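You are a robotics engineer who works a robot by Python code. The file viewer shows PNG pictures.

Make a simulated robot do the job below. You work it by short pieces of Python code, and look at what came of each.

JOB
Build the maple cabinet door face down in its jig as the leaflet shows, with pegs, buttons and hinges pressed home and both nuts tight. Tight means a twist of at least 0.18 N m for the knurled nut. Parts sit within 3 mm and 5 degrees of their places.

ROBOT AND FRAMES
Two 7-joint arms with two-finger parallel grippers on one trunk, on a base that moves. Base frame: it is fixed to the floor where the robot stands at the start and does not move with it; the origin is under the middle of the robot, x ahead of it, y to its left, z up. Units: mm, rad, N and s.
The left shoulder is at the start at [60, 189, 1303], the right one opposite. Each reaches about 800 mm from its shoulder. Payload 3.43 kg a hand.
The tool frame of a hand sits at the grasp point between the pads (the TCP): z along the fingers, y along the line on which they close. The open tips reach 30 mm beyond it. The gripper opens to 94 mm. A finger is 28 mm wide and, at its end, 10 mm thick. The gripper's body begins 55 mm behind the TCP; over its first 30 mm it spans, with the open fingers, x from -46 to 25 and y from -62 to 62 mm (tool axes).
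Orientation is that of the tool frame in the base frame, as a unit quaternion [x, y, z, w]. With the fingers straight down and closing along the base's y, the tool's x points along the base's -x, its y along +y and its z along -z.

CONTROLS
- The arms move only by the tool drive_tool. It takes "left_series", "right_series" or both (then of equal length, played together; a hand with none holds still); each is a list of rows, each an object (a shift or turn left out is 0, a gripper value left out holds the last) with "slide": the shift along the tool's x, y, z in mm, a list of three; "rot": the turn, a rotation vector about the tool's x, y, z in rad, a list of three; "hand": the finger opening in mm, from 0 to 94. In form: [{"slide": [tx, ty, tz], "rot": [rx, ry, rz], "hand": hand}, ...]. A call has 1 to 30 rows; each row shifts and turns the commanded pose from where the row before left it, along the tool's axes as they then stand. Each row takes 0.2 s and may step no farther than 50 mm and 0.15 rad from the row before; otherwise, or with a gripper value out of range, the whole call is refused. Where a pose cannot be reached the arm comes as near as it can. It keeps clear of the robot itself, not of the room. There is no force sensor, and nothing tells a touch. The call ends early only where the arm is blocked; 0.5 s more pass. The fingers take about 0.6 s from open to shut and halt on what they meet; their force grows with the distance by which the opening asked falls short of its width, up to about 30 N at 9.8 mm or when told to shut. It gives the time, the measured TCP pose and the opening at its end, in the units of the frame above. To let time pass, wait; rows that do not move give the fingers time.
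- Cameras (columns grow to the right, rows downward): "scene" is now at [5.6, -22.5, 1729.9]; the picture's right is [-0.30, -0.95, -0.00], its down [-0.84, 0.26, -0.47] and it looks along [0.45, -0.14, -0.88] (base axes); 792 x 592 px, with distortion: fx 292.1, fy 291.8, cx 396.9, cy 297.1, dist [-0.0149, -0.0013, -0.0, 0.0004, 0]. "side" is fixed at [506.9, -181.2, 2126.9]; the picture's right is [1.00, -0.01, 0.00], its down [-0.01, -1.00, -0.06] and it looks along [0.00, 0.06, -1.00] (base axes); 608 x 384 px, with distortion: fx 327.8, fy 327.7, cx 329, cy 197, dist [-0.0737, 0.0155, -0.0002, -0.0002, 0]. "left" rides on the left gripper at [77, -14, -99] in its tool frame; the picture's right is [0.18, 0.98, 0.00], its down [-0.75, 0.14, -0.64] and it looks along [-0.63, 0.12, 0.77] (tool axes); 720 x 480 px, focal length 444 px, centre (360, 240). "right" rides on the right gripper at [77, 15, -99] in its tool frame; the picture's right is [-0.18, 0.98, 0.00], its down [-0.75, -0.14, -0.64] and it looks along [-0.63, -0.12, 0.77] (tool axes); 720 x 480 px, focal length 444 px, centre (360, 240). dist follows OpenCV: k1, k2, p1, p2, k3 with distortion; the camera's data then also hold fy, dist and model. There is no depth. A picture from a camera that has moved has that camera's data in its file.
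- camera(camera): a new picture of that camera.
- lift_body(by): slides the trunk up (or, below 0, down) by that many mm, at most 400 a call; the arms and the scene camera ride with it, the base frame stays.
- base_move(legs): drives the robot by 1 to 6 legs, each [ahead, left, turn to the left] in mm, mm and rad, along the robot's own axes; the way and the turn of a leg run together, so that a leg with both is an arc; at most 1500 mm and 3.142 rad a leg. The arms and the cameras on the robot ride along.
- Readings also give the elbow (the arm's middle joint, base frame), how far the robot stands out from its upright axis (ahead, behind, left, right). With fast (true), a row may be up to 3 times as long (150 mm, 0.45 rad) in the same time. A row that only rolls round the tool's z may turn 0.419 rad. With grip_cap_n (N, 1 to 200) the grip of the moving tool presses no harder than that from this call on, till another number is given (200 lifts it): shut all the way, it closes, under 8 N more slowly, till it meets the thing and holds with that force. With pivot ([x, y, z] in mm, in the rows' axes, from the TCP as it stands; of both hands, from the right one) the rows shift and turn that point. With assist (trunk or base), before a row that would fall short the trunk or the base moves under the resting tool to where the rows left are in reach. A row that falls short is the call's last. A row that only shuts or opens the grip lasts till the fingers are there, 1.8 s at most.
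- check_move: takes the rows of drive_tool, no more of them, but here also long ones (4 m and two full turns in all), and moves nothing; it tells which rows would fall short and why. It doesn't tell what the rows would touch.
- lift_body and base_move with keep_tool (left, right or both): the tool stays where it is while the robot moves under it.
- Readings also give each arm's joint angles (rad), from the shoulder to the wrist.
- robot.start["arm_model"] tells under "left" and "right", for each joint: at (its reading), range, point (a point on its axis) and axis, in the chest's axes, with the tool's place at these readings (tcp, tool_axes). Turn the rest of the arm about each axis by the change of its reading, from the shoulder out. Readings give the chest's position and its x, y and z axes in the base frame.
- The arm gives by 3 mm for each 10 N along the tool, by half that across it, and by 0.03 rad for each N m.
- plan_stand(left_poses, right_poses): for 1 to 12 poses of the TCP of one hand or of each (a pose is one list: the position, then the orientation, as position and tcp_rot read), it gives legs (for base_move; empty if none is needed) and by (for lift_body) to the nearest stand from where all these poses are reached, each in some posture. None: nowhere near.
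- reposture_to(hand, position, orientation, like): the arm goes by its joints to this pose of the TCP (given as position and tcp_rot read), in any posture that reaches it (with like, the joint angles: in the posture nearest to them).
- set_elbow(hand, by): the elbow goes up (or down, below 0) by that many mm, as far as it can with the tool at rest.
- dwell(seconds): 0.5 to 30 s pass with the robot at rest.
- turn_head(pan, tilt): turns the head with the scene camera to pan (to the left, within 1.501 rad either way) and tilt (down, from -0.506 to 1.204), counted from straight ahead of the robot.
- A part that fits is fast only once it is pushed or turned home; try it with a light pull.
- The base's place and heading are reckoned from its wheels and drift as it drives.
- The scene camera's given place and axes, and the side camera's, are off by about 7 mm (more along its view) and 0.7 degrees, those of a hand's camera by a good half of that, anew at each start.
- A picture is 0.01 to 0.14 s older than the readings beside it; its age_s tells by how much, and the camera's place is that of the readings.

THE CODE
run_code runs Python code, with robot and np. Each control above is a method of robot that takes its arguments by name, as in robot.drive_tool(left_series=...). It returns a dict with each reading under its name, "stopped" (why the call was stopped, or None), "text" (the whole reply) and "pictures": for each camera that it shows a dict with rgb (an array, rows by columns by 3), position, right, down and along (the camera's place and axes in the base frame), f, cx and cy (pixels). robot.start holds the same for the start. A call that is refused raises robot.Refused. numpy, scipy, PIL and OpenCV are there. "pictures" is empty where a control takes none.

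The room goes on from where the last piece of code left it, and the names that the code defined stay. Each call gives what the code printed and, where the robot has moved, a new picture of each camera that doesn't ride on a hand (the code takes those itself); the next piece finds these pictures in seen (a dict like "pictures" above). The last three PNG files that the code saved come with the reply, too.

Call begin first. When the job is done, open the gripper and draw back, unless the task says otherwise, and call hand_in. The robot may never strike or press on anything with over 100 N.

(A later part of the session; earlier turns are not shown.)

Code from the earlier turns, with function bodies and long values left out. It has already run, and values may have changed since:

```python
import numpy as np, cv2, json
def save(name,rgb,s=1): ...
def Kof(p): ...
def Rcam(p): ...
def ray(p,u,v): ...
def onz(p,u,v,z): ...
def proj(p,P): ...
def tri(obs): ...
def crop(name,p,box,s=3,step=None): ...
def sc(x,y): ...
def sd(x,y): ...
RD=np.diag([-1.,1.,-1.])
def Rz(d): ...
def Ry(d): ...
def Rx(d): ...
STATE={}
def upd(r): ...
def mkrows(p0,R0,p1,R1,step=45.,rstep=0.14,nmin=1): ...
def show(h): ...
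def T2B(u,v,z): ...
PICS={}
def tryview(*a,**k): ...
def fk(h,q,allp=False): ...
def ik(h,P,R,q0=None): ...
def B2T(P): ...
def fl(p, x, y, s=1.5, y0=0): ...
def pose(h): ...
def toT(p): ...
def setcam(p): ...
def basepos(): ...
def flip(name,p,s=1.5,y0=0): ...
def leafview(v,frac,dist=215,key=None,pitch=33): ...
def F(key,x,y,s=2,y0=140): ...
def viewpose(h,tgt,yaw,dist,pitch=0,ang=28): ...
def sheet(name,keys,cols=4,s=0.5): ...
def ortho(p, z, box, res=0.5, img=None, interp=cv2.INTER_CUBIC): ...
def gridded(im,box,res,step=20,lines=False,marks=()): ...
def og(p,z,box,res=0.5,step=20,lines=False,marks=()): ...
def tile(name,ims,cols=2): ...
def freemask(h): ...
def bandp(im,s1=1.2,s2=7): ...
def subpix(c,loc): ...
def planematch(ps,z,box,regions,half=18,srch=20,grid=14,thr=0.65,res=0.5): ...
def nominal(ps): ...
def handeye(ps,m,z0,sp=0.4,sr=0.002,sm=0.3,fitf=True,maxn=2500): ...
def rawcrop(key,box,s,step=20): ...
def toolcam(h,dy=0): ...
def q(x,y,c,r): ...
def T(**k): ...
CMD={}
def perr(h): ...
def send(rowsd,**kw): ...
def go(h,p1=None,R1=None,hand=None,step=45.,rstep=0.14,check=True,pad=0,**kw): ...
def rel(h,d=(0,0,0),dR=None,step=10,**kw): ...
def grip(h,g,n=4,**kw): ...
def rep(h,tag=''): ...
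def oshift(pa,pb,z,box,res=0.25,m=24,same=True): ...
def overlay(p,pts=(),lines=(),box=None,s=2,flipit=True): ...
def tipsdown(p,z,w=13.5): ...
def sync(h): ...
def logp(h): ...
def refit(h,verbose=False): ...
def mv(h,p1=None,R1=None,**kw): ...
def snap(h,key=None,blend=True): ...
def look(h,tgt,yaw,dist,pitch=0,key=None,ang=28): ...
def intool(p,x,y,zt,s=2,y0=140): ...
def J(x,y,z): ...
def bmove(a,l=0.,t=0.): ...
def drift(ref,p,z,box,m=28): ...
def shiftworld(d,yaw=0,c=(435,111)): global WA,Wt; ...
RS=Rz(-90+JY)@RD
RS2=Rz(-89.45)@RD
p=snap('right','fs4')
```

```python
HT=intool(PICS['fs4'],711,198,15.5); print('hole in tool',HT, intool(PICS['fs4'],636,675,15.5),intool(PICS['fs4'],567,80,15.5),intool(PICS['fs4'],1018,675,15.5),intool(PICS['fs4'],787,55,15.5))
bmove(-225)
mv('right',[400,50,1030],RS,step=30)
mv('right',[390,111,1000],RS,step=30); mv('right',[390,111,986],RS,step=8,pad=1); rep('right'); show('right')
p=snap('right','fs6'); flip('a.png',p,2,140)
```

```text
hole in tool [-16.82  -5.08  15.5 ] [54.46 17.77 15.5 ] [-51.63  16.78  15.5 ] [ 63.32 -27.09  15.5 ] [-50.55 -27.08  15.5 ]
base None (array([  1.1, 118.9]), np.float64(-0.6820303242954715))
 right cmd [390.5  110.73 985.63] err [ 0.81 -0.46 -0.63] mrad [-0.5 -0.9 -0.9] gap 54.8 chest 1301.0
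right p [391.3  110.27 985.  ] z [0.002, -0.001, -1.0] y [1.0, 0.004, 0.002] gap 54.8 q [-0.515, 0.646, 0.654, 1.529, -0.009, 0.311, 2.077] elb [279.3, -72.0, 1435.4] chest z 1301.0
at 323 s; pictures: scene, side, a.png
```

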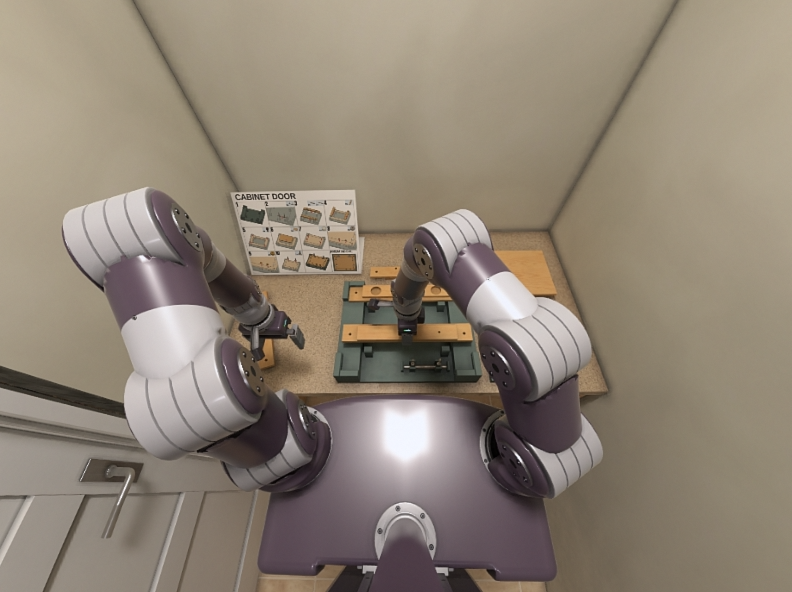

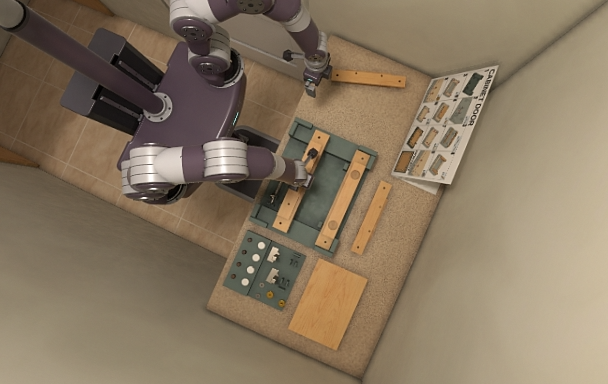

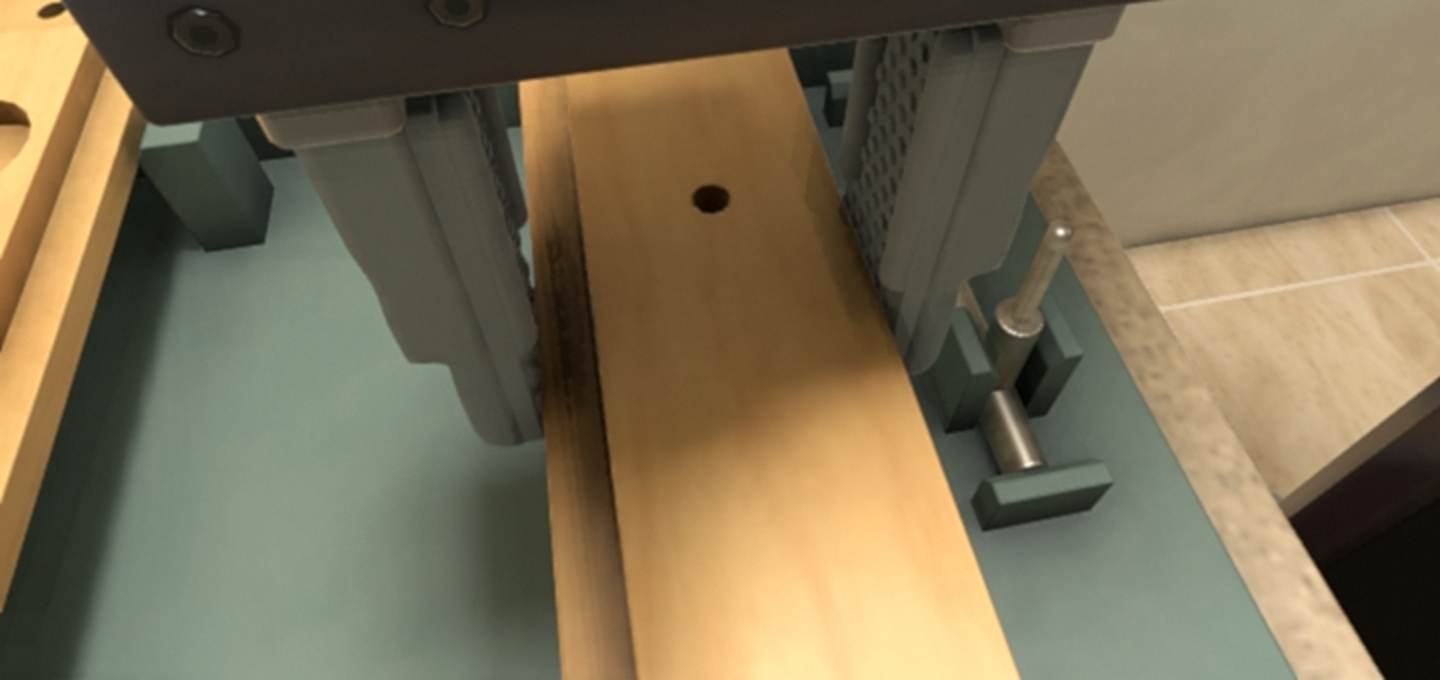

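```python
def edgefit(p,z,a,b,w=3.,pol=0,n=40,verbose=False,chan=None):
    "fit a straight edge near the segment a-b (world, at height z); returns two points on it"
    a=np.array(a[:2],float);b=np.array(b[:2],float);t=(b-a)/np.linalg.norm(b-a);nn=np.array([-t[1],t[0]])
    ss=np.arange(-w,w+.01,0.1);L=np.linspace(0,1,n)
    P=(a+L[:,None,None]*(b-a)+ss[None,:,None]*nn).reshape(-1,2);uv=proj(p,np.c_[P,np.full(len(P),z)]).astype(np.float32).reshape(n,len(ss),2)
    im=cv2.remap(p['rgb'].astype(np.float32),uv[...,0],uv[...,1],cv2.INTER_CUBIC)
    im=cv2.GaussianBlur(im,(0,0),sigmaX=2.0,sigmaY=0.6);g=np.gradient(im,axis=1)
    g=np.linalg.norm(g,axis=2) if pol==0 else pol*g.sum(2)
    k=np.argmax(g[:,3:-3],1)+3;s=ss[k];ok=np.ones(n,bool)
    for it in range(6):
        c=np.polyfit(L[ok],s[ok],1);r=abs(s-np.polyval(c,L));ok=r<max(0.15,2.5*np.median(r))
    A=a+nn*np.polyval(c,0);B=b+nn*np.polyval(c,1)
    if verbose: print('edge',A,B,'ang',np.degrees(np.arctan2(*(B-A)[::-1])).round(2),'inl',ok.sum(),'rms',r[ok].std().round(2))
    return A,B
p=PICS['fs6']
tip=onz(*F(p,1059,234),943);post=onz(*F(p,1020,318),910);print(tip,post)
edgefit(p,873,onz(*F(p,1050,228),873),onz(*F(p,1290,668),873),verbose=True)
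zt=p['tp'][2]-15.5
edgefit(p,zt,onz(*F(p,790,62),zt),onz(*F(p,1015,668),zt),verbose=True,w=1.5)
edgefit(p,zt,onz(*F(p,568,90),zt),onz(*F(p,635,668),zt),verbose=True,w=1.5,pol=1)
edgefit(p,zt-10,onz(*F(p,521,90),zt-10),onz(*F(p,561,668),zt-10),verbose=True,w=1.5)
print('hole',onz(*F(p,711,198),zt),p['tp'])
p=look('left',(330,290,935),-40,230,key='e7'); show('left'); flip('a.png',p,2,140)
p=look('left',(330,300,935),10,230,key='e8'); show('left'); flip('b.png',p,2,140)
```

```text
[313.97  94.65 943.  ] [313.13  94.21 910.  ]
edge [271.93  45.5 ] [272.16 169.58] ang 89.89 inl 36 rms 0.02
edge [364.01  61.75] [364.03 172.71] ang 89.99 inl 30 rms 0.03
edge [409.01  61.46] [408.85 164.01] ang 90.09 inl 38 rms 0.03
edge [418.88  48.65] [418.85 159.92] ang 90.02 inl 24 rms 0.03
hole [386.3   93.41 969.5 ] [391.3  110.27 985.  ]
left p [ 305.14  305.75 1036.5 ] z [0.002, -0.0, -1.0] y [0.644, 0.765, 0.001] gap 94.0 q [0.002, 0.178, 0.852, 2.03, 0.01, 0.079, -0.702] elb [350.6, 172.0, 1511.3] chest z 1301.0
left p [ 302.97  290.11 1037.5 ] z [-0.003, -0.003, -1.0] y [-0.172, 0.985, -0.002] gap 94.0 q [-0.059, 0.211, 0.777, 2.086, 0.04, 0.068, 0.204] elb [347.1, 165.0, 1513.7] chest z 1298.1
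at 326 s; pictures: scene, side, a.png, b.png
```

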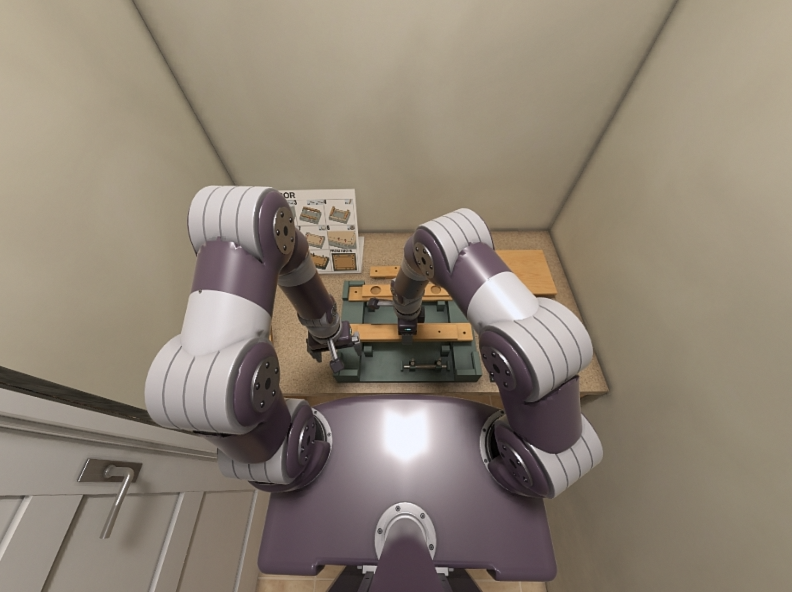

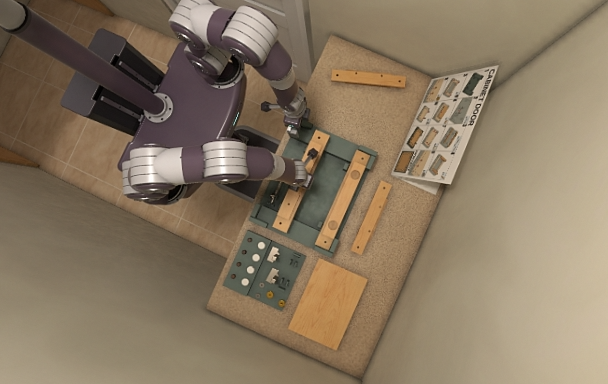

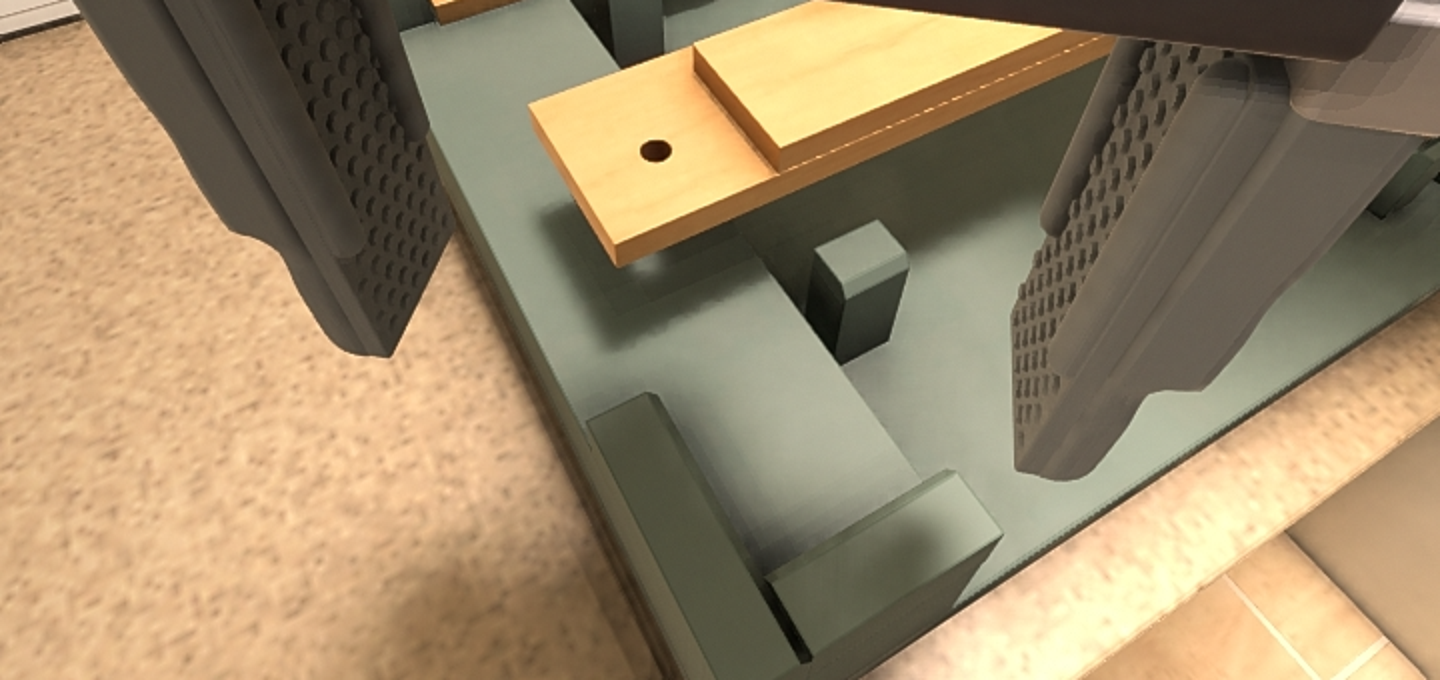

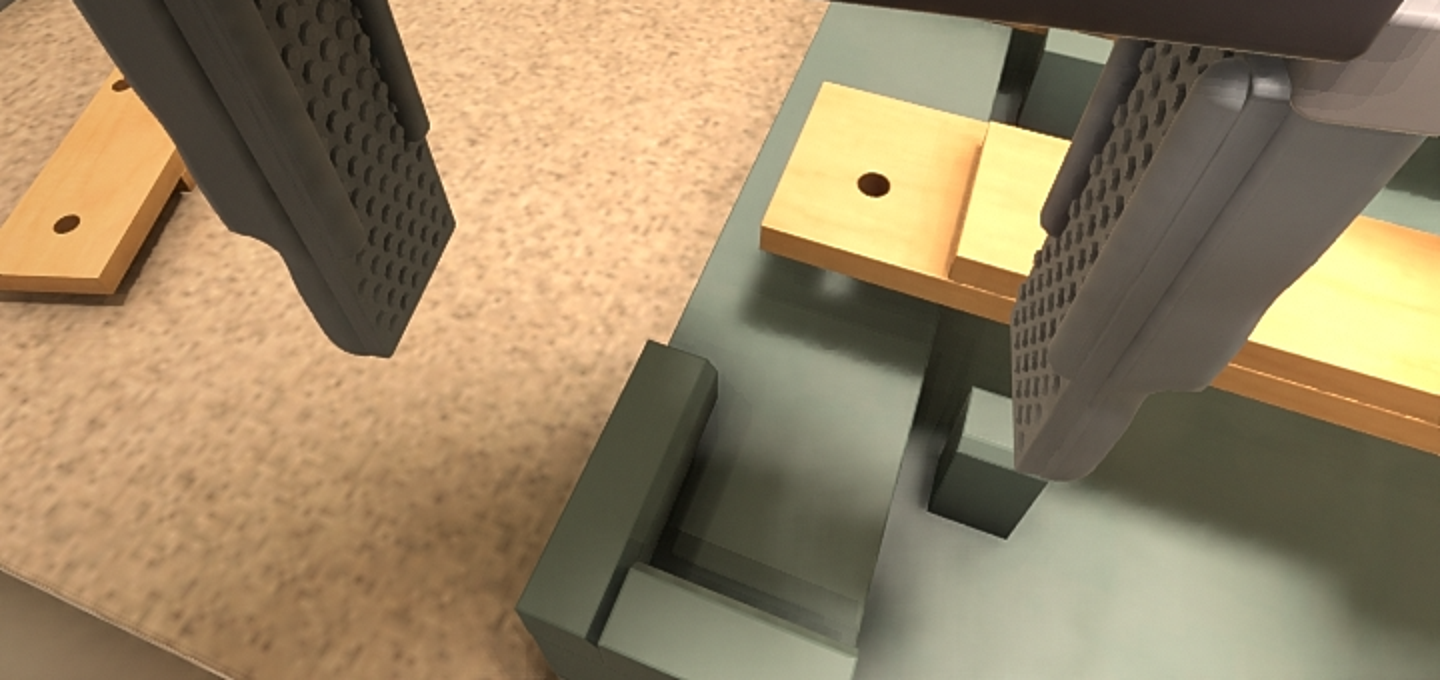

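```python
rel('right',(-72.9,0.9,0),Rz(-0.13),step=15,pad=2); rep('right')
p=snap('right','fs7'); flip('c.png',p,2,140)
p=look('left',(315,295,935),-45,220,key='e7'); flip('a.png',p,2,140)
p=look('left',(315,300,935),15,220,key='e8'); flip('b.png',p,2,140); rep('right')
```

```text
right cmd [317.6  111.63 985.63] err [-1.13 -0.67 -0.43] mrad [-0.6  6.3  4.1] gap 54.8 chest 1298.1
 right cmd [317.6  111.63 985.63] err [-1.58 -0.65 -0.23] mrad [-0.   3.5  4.1] gap 54.8 chest 1281.3
at 332 s; pictures: scene, side, c.png, a.png, b.png
```

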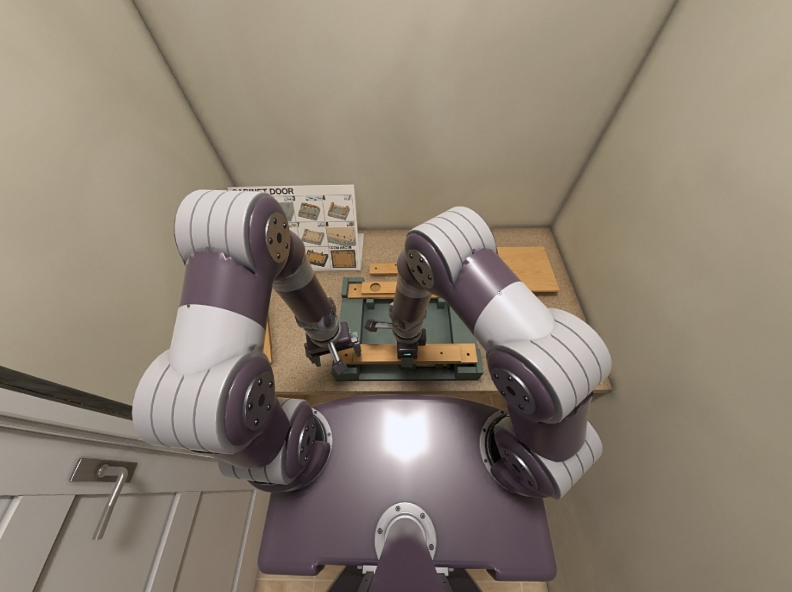

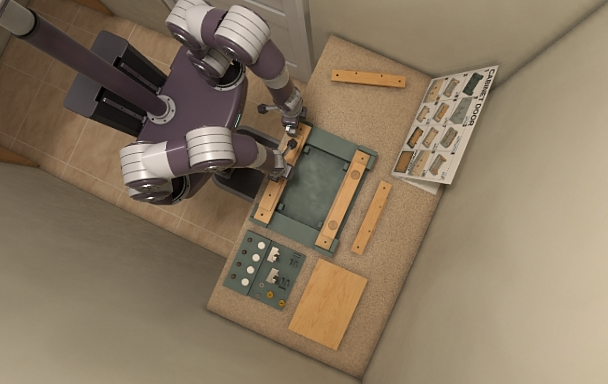

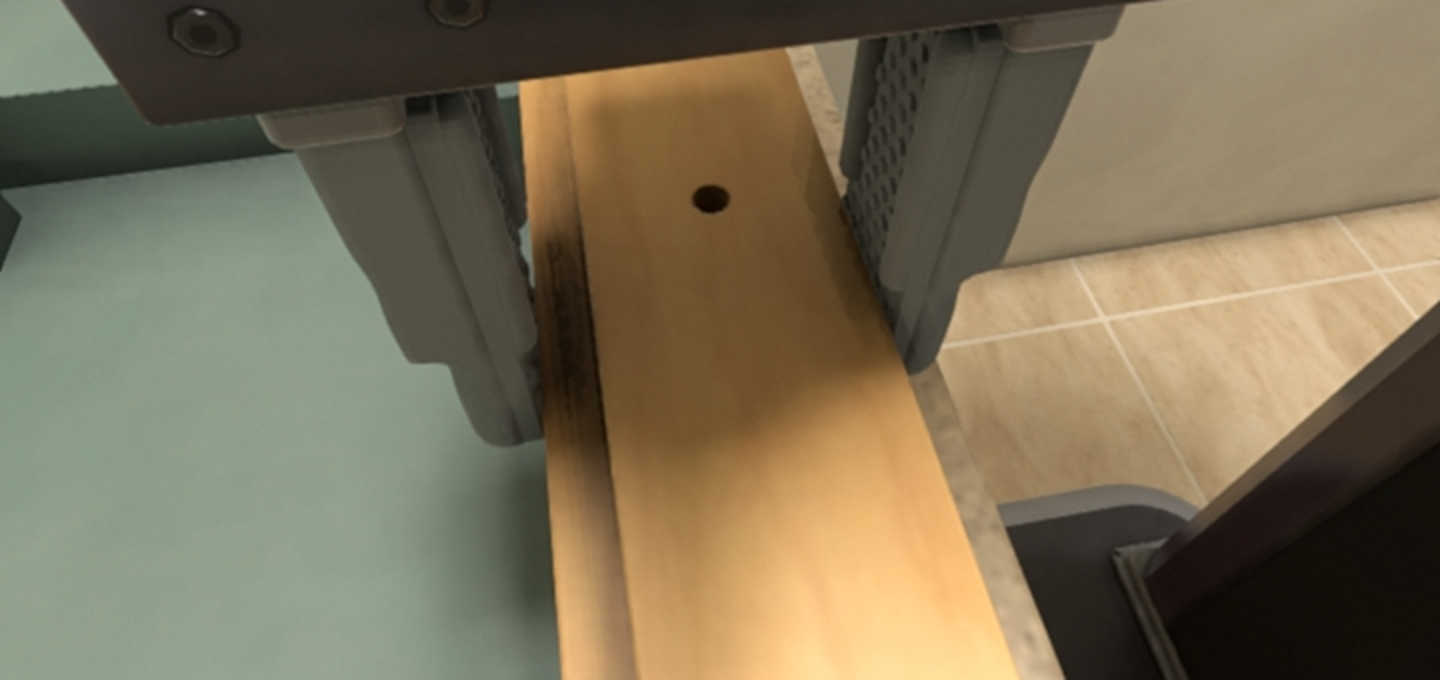

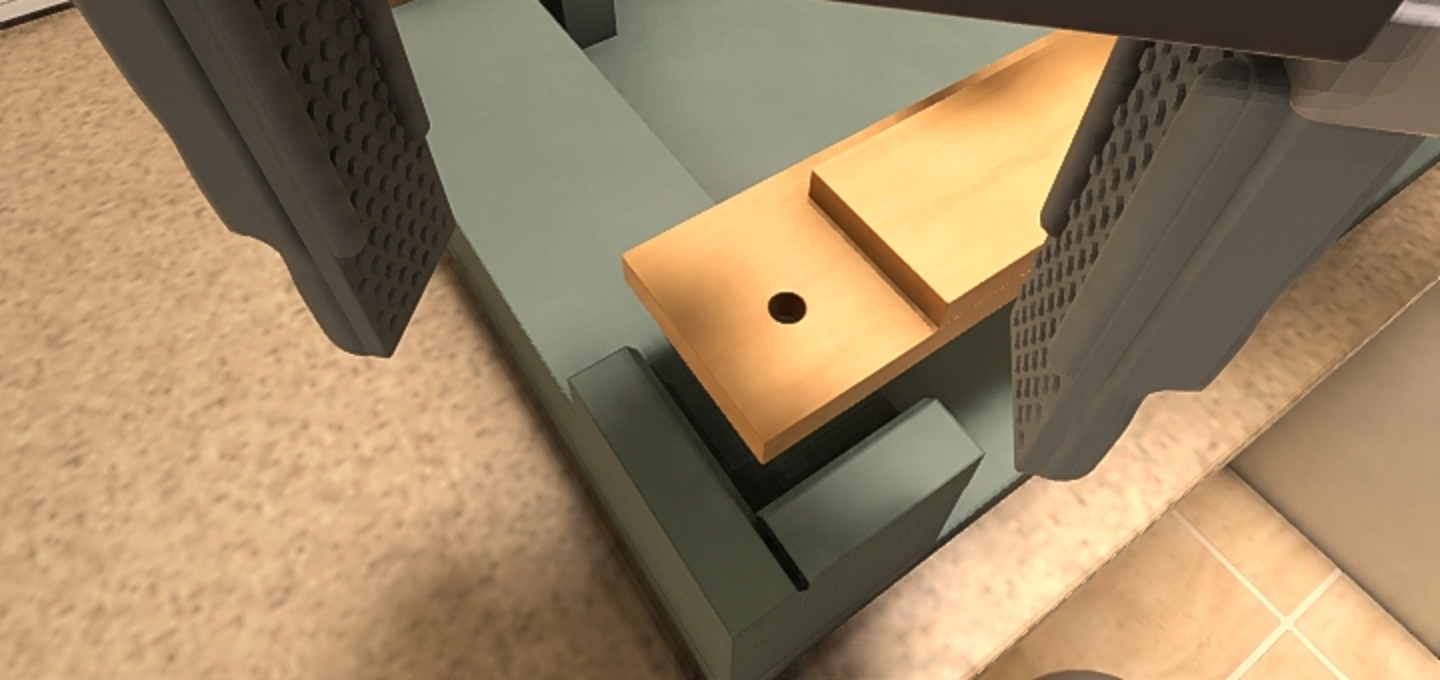

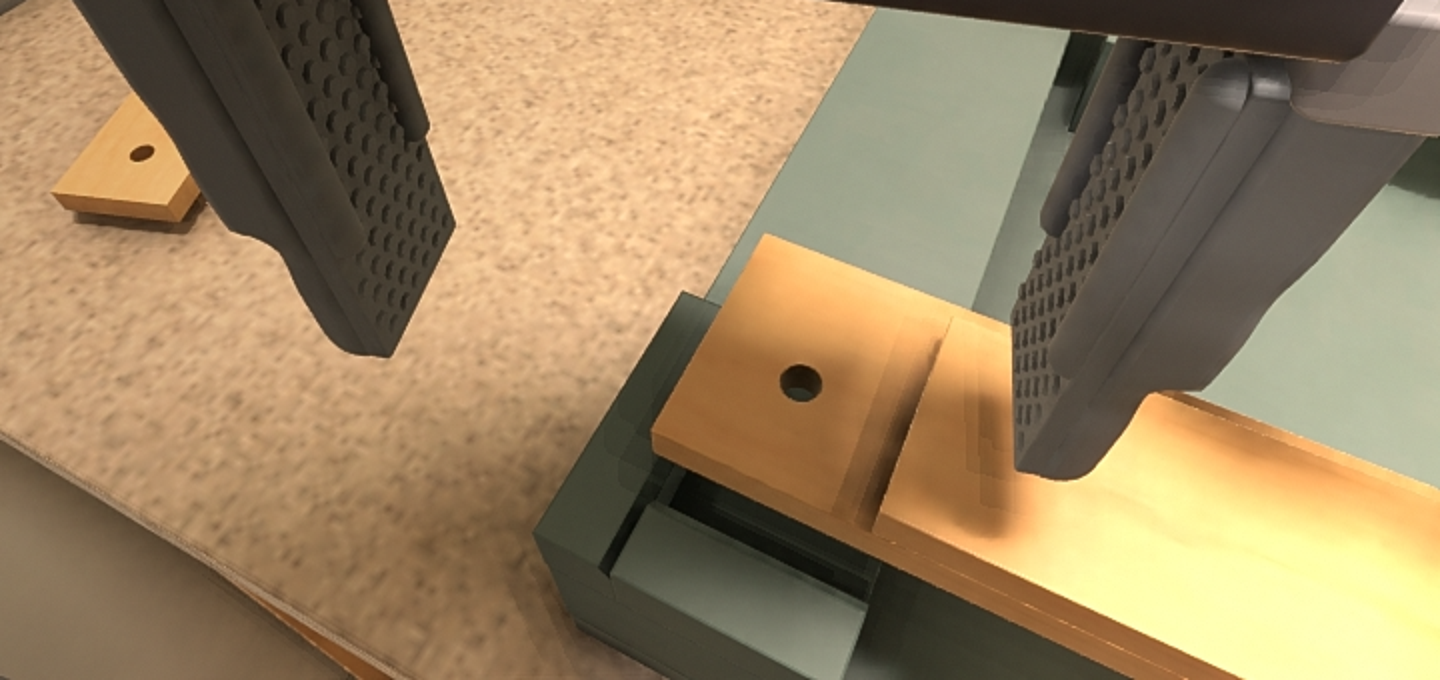

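```python
T(jig=[F('e7',735,636),F('e8',534,532)],jig3=[F('e7',570,379),F('e8',682,292)],far=[F('e7',623,257),F('e8',764,234)],near=[F('e7',765,443),F('e8',652,431)],hole=[F('e7',787,308),F('e8',801,383)],up=[F('e7',946,307),F('e8',878,513)])
for k,(a,b),z in [('e8',((660,435),(870,530)),959.5),('e8',((890,519),(1230,672)),969.5),('e8',((540,535),(600,572)),929.5),('e8',((615,580),(775,675)),929.5),('e8',((710,290),(870,20)),910),('e7',((815,590),(980,458)),929.5),('e7',((950,304),(1020,258)),969.5)]:
    p=PICS[k];edgefit(p,z,onz(*F(p,*a),z),onz(*F(p,*b),z),verbose=True,w=1.5)
```

```text
jig [268.98 321.01 929.25] [0.23, 0.23]
jig3 [338.41 321.52 928.71] [0.27, 0.27]
far [342.99 301.71 958.65] [0.09, 0.09]
near [288.6  301.26 958.86] [0.06, 0.06]
hole [311.2  279.11 958.81] [0.03, 0.03]
up [288.83 256.05 968.09] [0.03, 0.03]
edge [288.4  299.28] [288.53 256.31] ang -89.82 inl 34 rms 0.03
edge [288.51 253.85] [288.53 198.95] ang -89.98 inl 40 rms 0.03
edge [268.77 319.42] [268.76 303.9 ] ang -90.05 inl 36 rms 0.04
edge [268.7 300.3] [267.47 263.36] ang -91.91 inl 33 rms 0.04
edge [353.35 321.62] [489.77 322.12] ang 0.21 inl 40 rms 0.03
edge [268.69 302.46] [269.42 253.77] ang -89.14 inl 36 rms 0.07
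edge [288.78 255.74] [288.88 235.3 ] ang -89.71 inl 40 rms 0.02
at 332 s; pictures: none, as the robot has not moved
```

```python
def lower(h,zmin,dz=3.,lim=2.5,verbose=True):
    "step down till the reading lags the command by lim"
    while CMD[h][0][2]>zmin+1e-6:
        rel(h,(0,0,-min(dz,CMD[h][0][2]-zmin)),step=3); e,r=perr(h)
        if verbose: print('  z cmd %.1f meas %.1f'%(CMD[h][0][2],pose(h)[0][2]),e[:2],r.round(0),STATE[h+'_finger_gap'])
        if e[2]>lim or np.abs(r).max()>25: return True
    return False
print(lower('right',972,dz=2.5))
p=snap('right','fs8'); flip('b.png',p,2,140)
p=snap('left'); flip('a.png',p,2,140)
```

```text
z cmd 983.1 meas 981.6 [-0.46  0.74] [-3.  6.  4.] 54.8
  z cmd 980.6 meas 980.0 [-0.    0.95] [-3.  6.  4.] 54.8
  z cmd 978.1 meas 977.4 [-0.93  1.52] [-1.  6.  4.] 54.8
  z cmd 975.6 meas 975.0 [0.22 0.94] [-2.  5.  4.] 54.8
  z cmd 973.1 meas 972.6 [-0.28  0.6 ] [-0.  4.  4.] 54.8
  z cmd 972.0 meas 971.8 [0.74 0.52] [-0.  4.  4.] 54.8
False
at 336 s; pictures: scene, side, b.png, a.png
```

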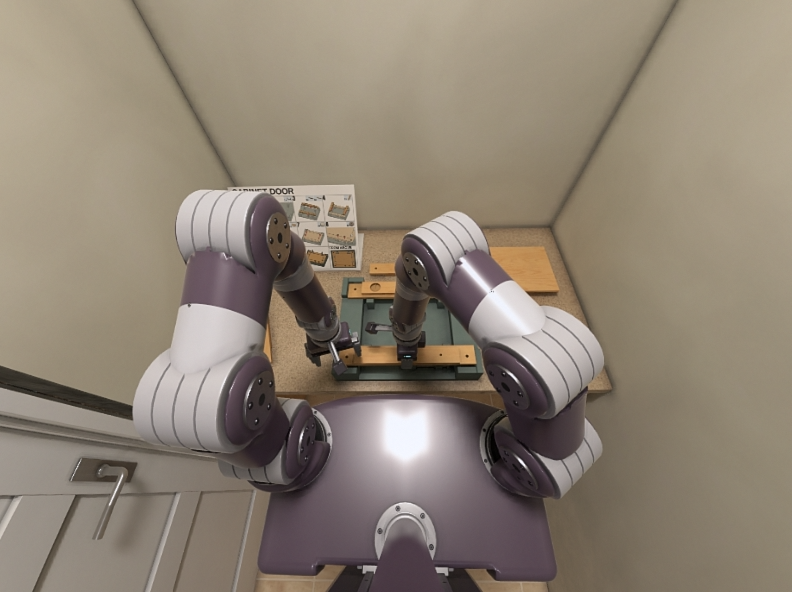

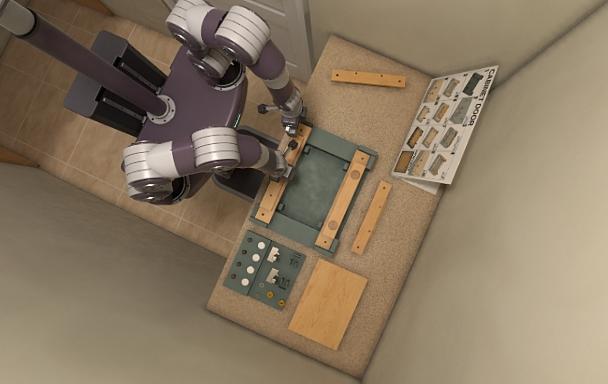

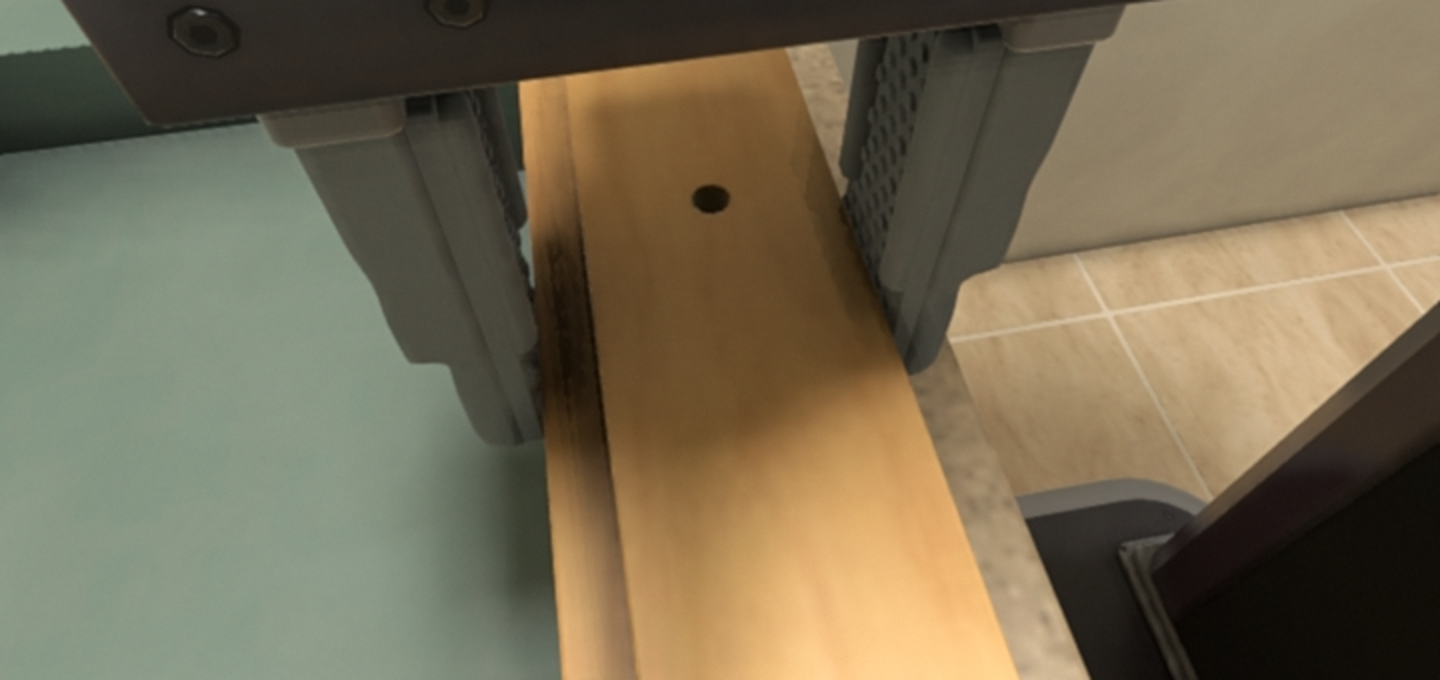

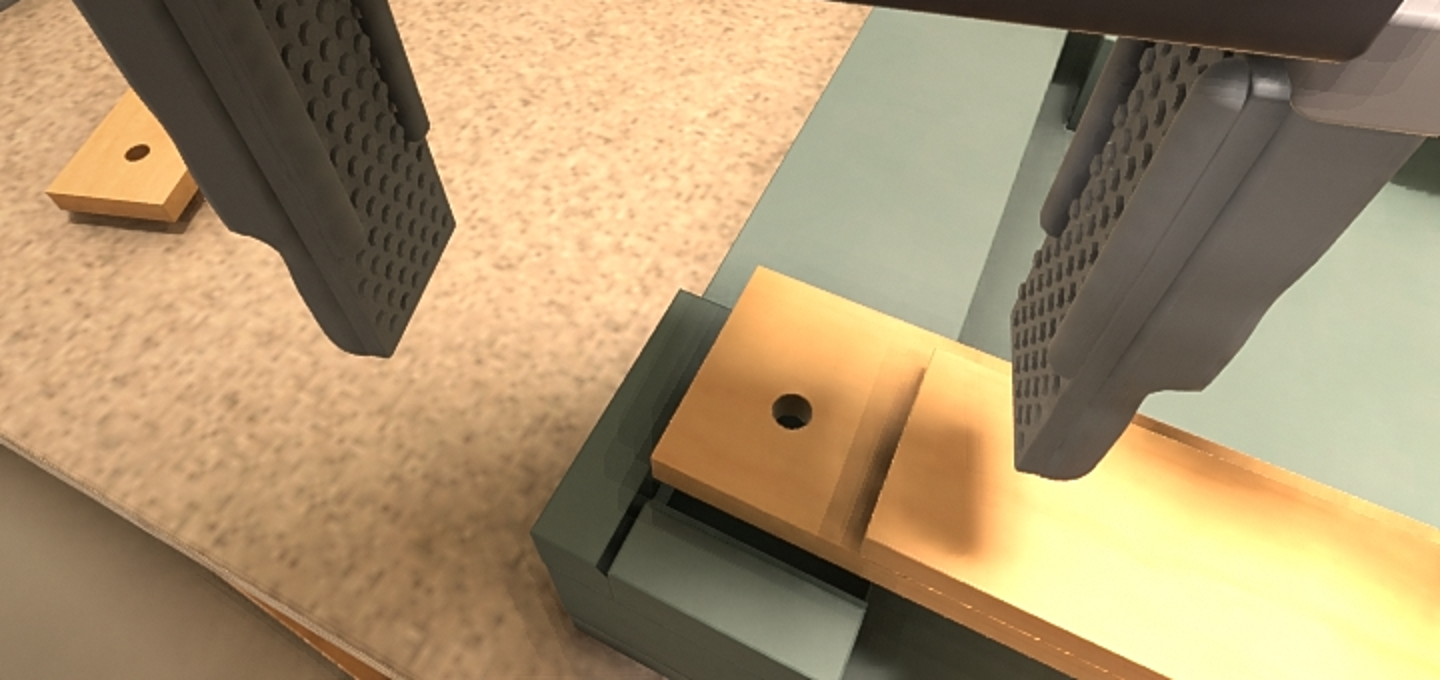

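```python
print(lower('right',942,dz=3))
p=snap('right','fs8'); flip('b.png',p,2,140)
p=snap('left'); flip('a.png',p,2,140)
```

```text
z cmd 969.0 meas 968.4 [-0.02 -0.93] [-3.  6.  4.] 54.8
  z cmd 966.0 meas 965.5 [-0.46  0.74] [-3.  6.  4.] 54.8
  z cmd 963.0 meas 962.3 [-0.29  1.81] [-3.  6.  4.] 54.8
  z cmd 960.0 meas 959.7 [0.12 1.89] [-0.  4.  4.] 54.8
  z cmd 957.0 meas 956.1 [0.38 0.36] [-0.  4.  4.] 54.8
  z cmd 954.0 meas 954.0 [0.19 0.05] [-0.  4.  4.] 54.8
  z cmd 951.0 meas 950.7 [ 0.93 -0.6 ] [-0.  4.  4.] 54.8
  z cmd 948.0 meas 947.0 [0.38 0.36] [-3.  6.  4.] 54.8
  z cmd 945.0 meas 946.5 [-0.36  1.01] [-0.  4.  4.] 54.8
  z cmd 942.0 meas 946.4 [-0.27  1.05] [-3.  3.  4.] 54.8
True
at 341 s; pictures: scene, side, b.png, a.png
```

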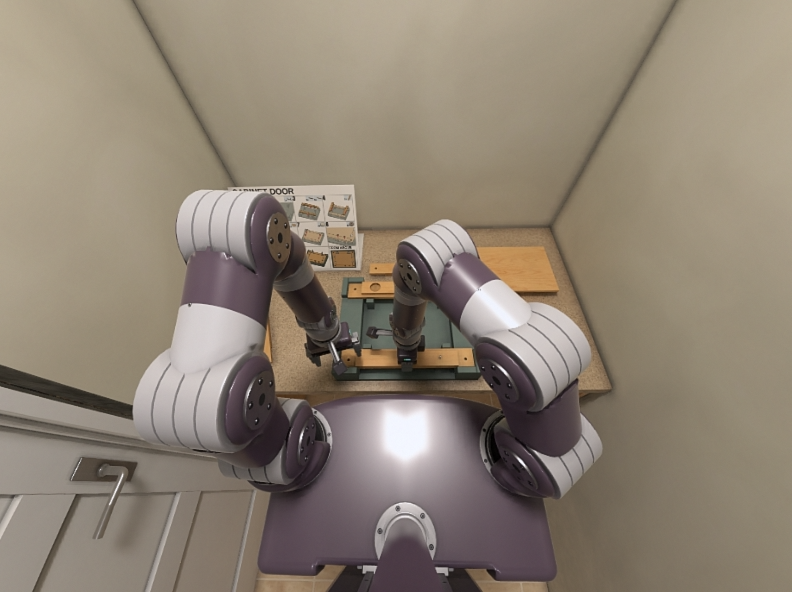

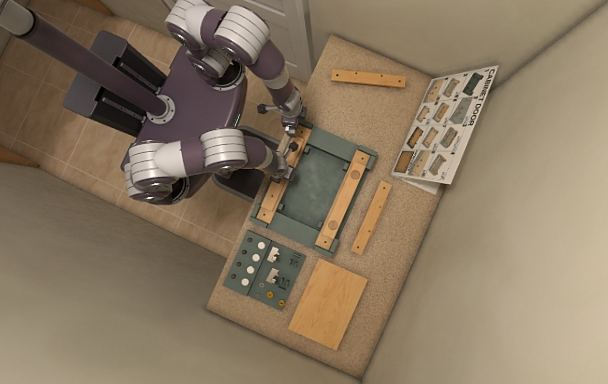

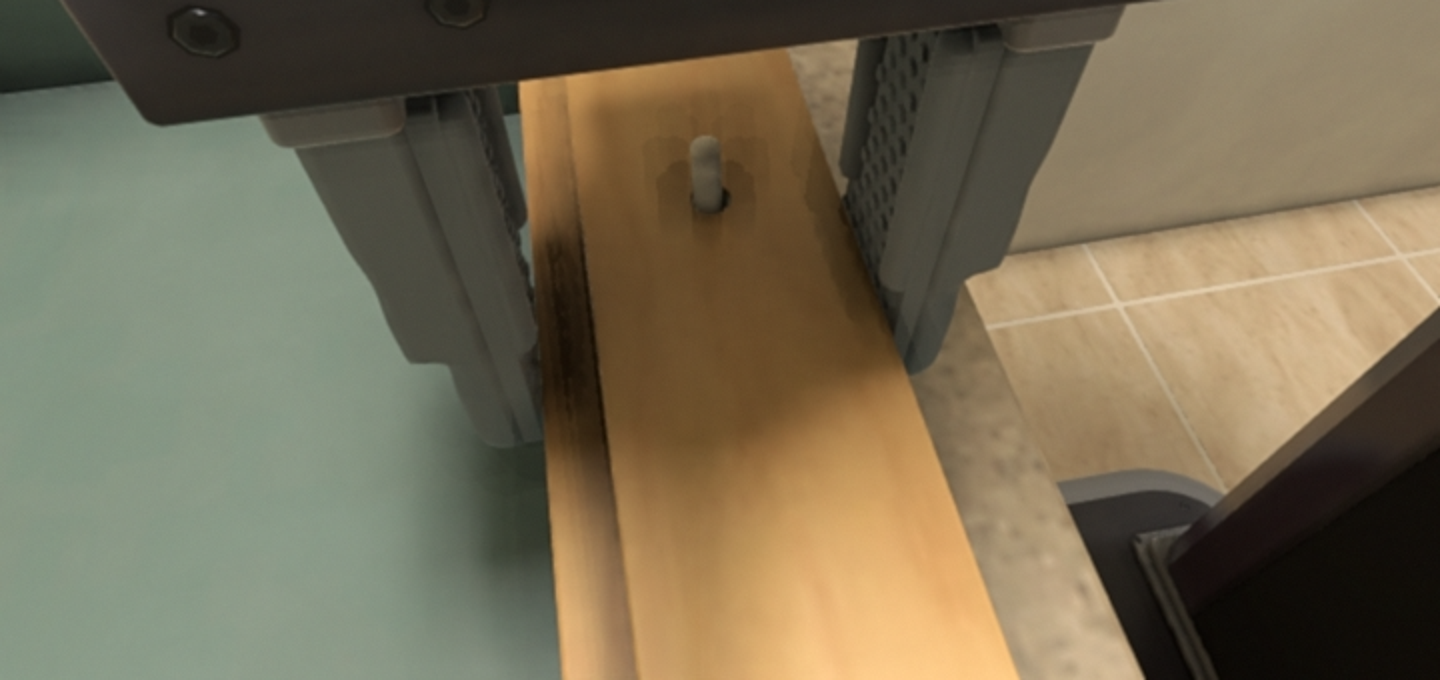

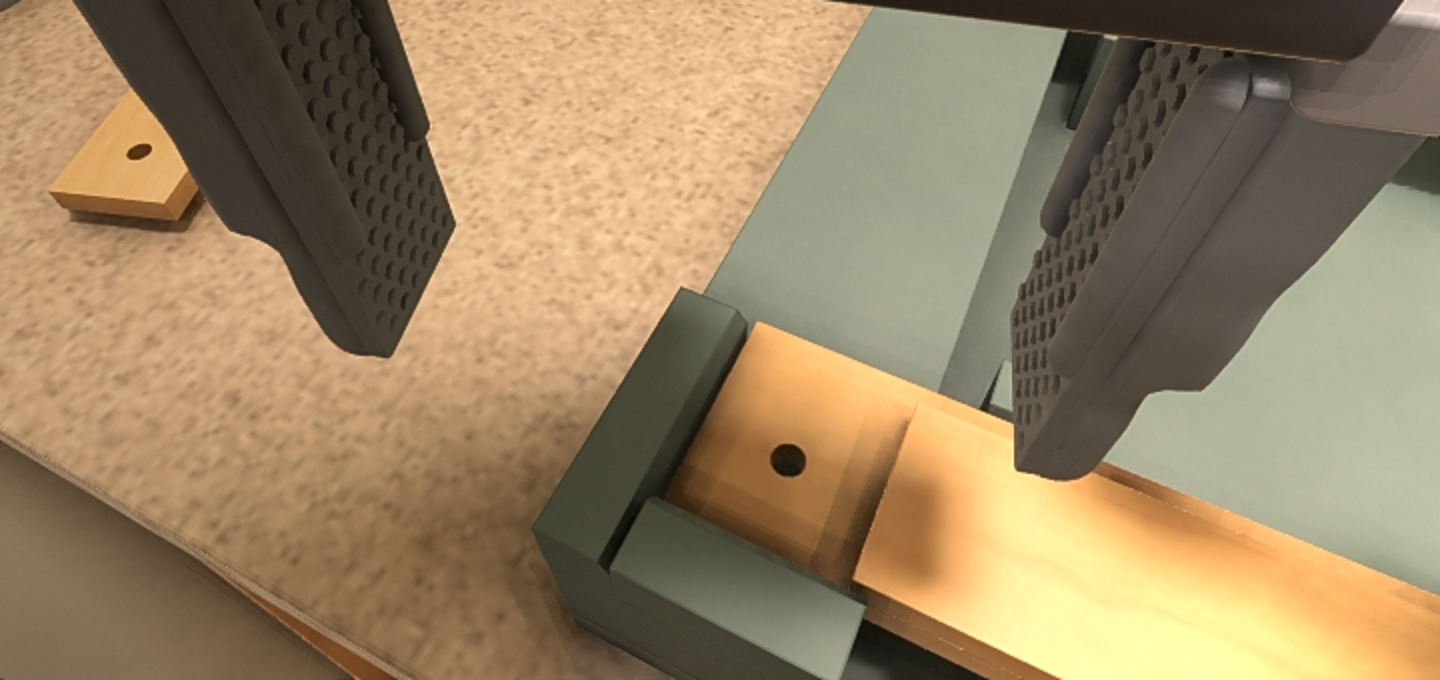

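```python
rel('right',(0,0,4)); 
send({'right':[{'hand':g} for g in (50,54,58,64,70)]+[{}]}); rep('right')
rel('right',(0,0,70),step=20); grip('right',94)
p=look('right',(313,20,930),0,230,key='e9'); flip('a.png',p,2,140)
mv('right',[350,-200,1060],RD)
mv('left',[350,450,1050],RD)
p=look('left',(440,590,876),10,330,key='r1'); flip('b.png',p,2,140); show('left')
save('c.png',og(p,876.5,(280,620,500,700),0.4,20))
```

```text
right cmd [317.6  111.63 946.  ] err [ 0.11  0.23 -0.5 ] mrad [-0.6  6.3  4.1] gap 70.0 chest 1280.0
left p [ 368.47  564.59 1068.3 ] z [0.004, 0.008, -1.0] y [-0.166, 0.986, 0.007] gap 94.0 q [0.716, 0.527, 0.475, 1.628, -0.002, 0.503, -0.534] elb [408.9, 315.1, 1494.4] chest z 1299.1
at 354 s; pictures: scene, side, a.png, b.png, c.png
```

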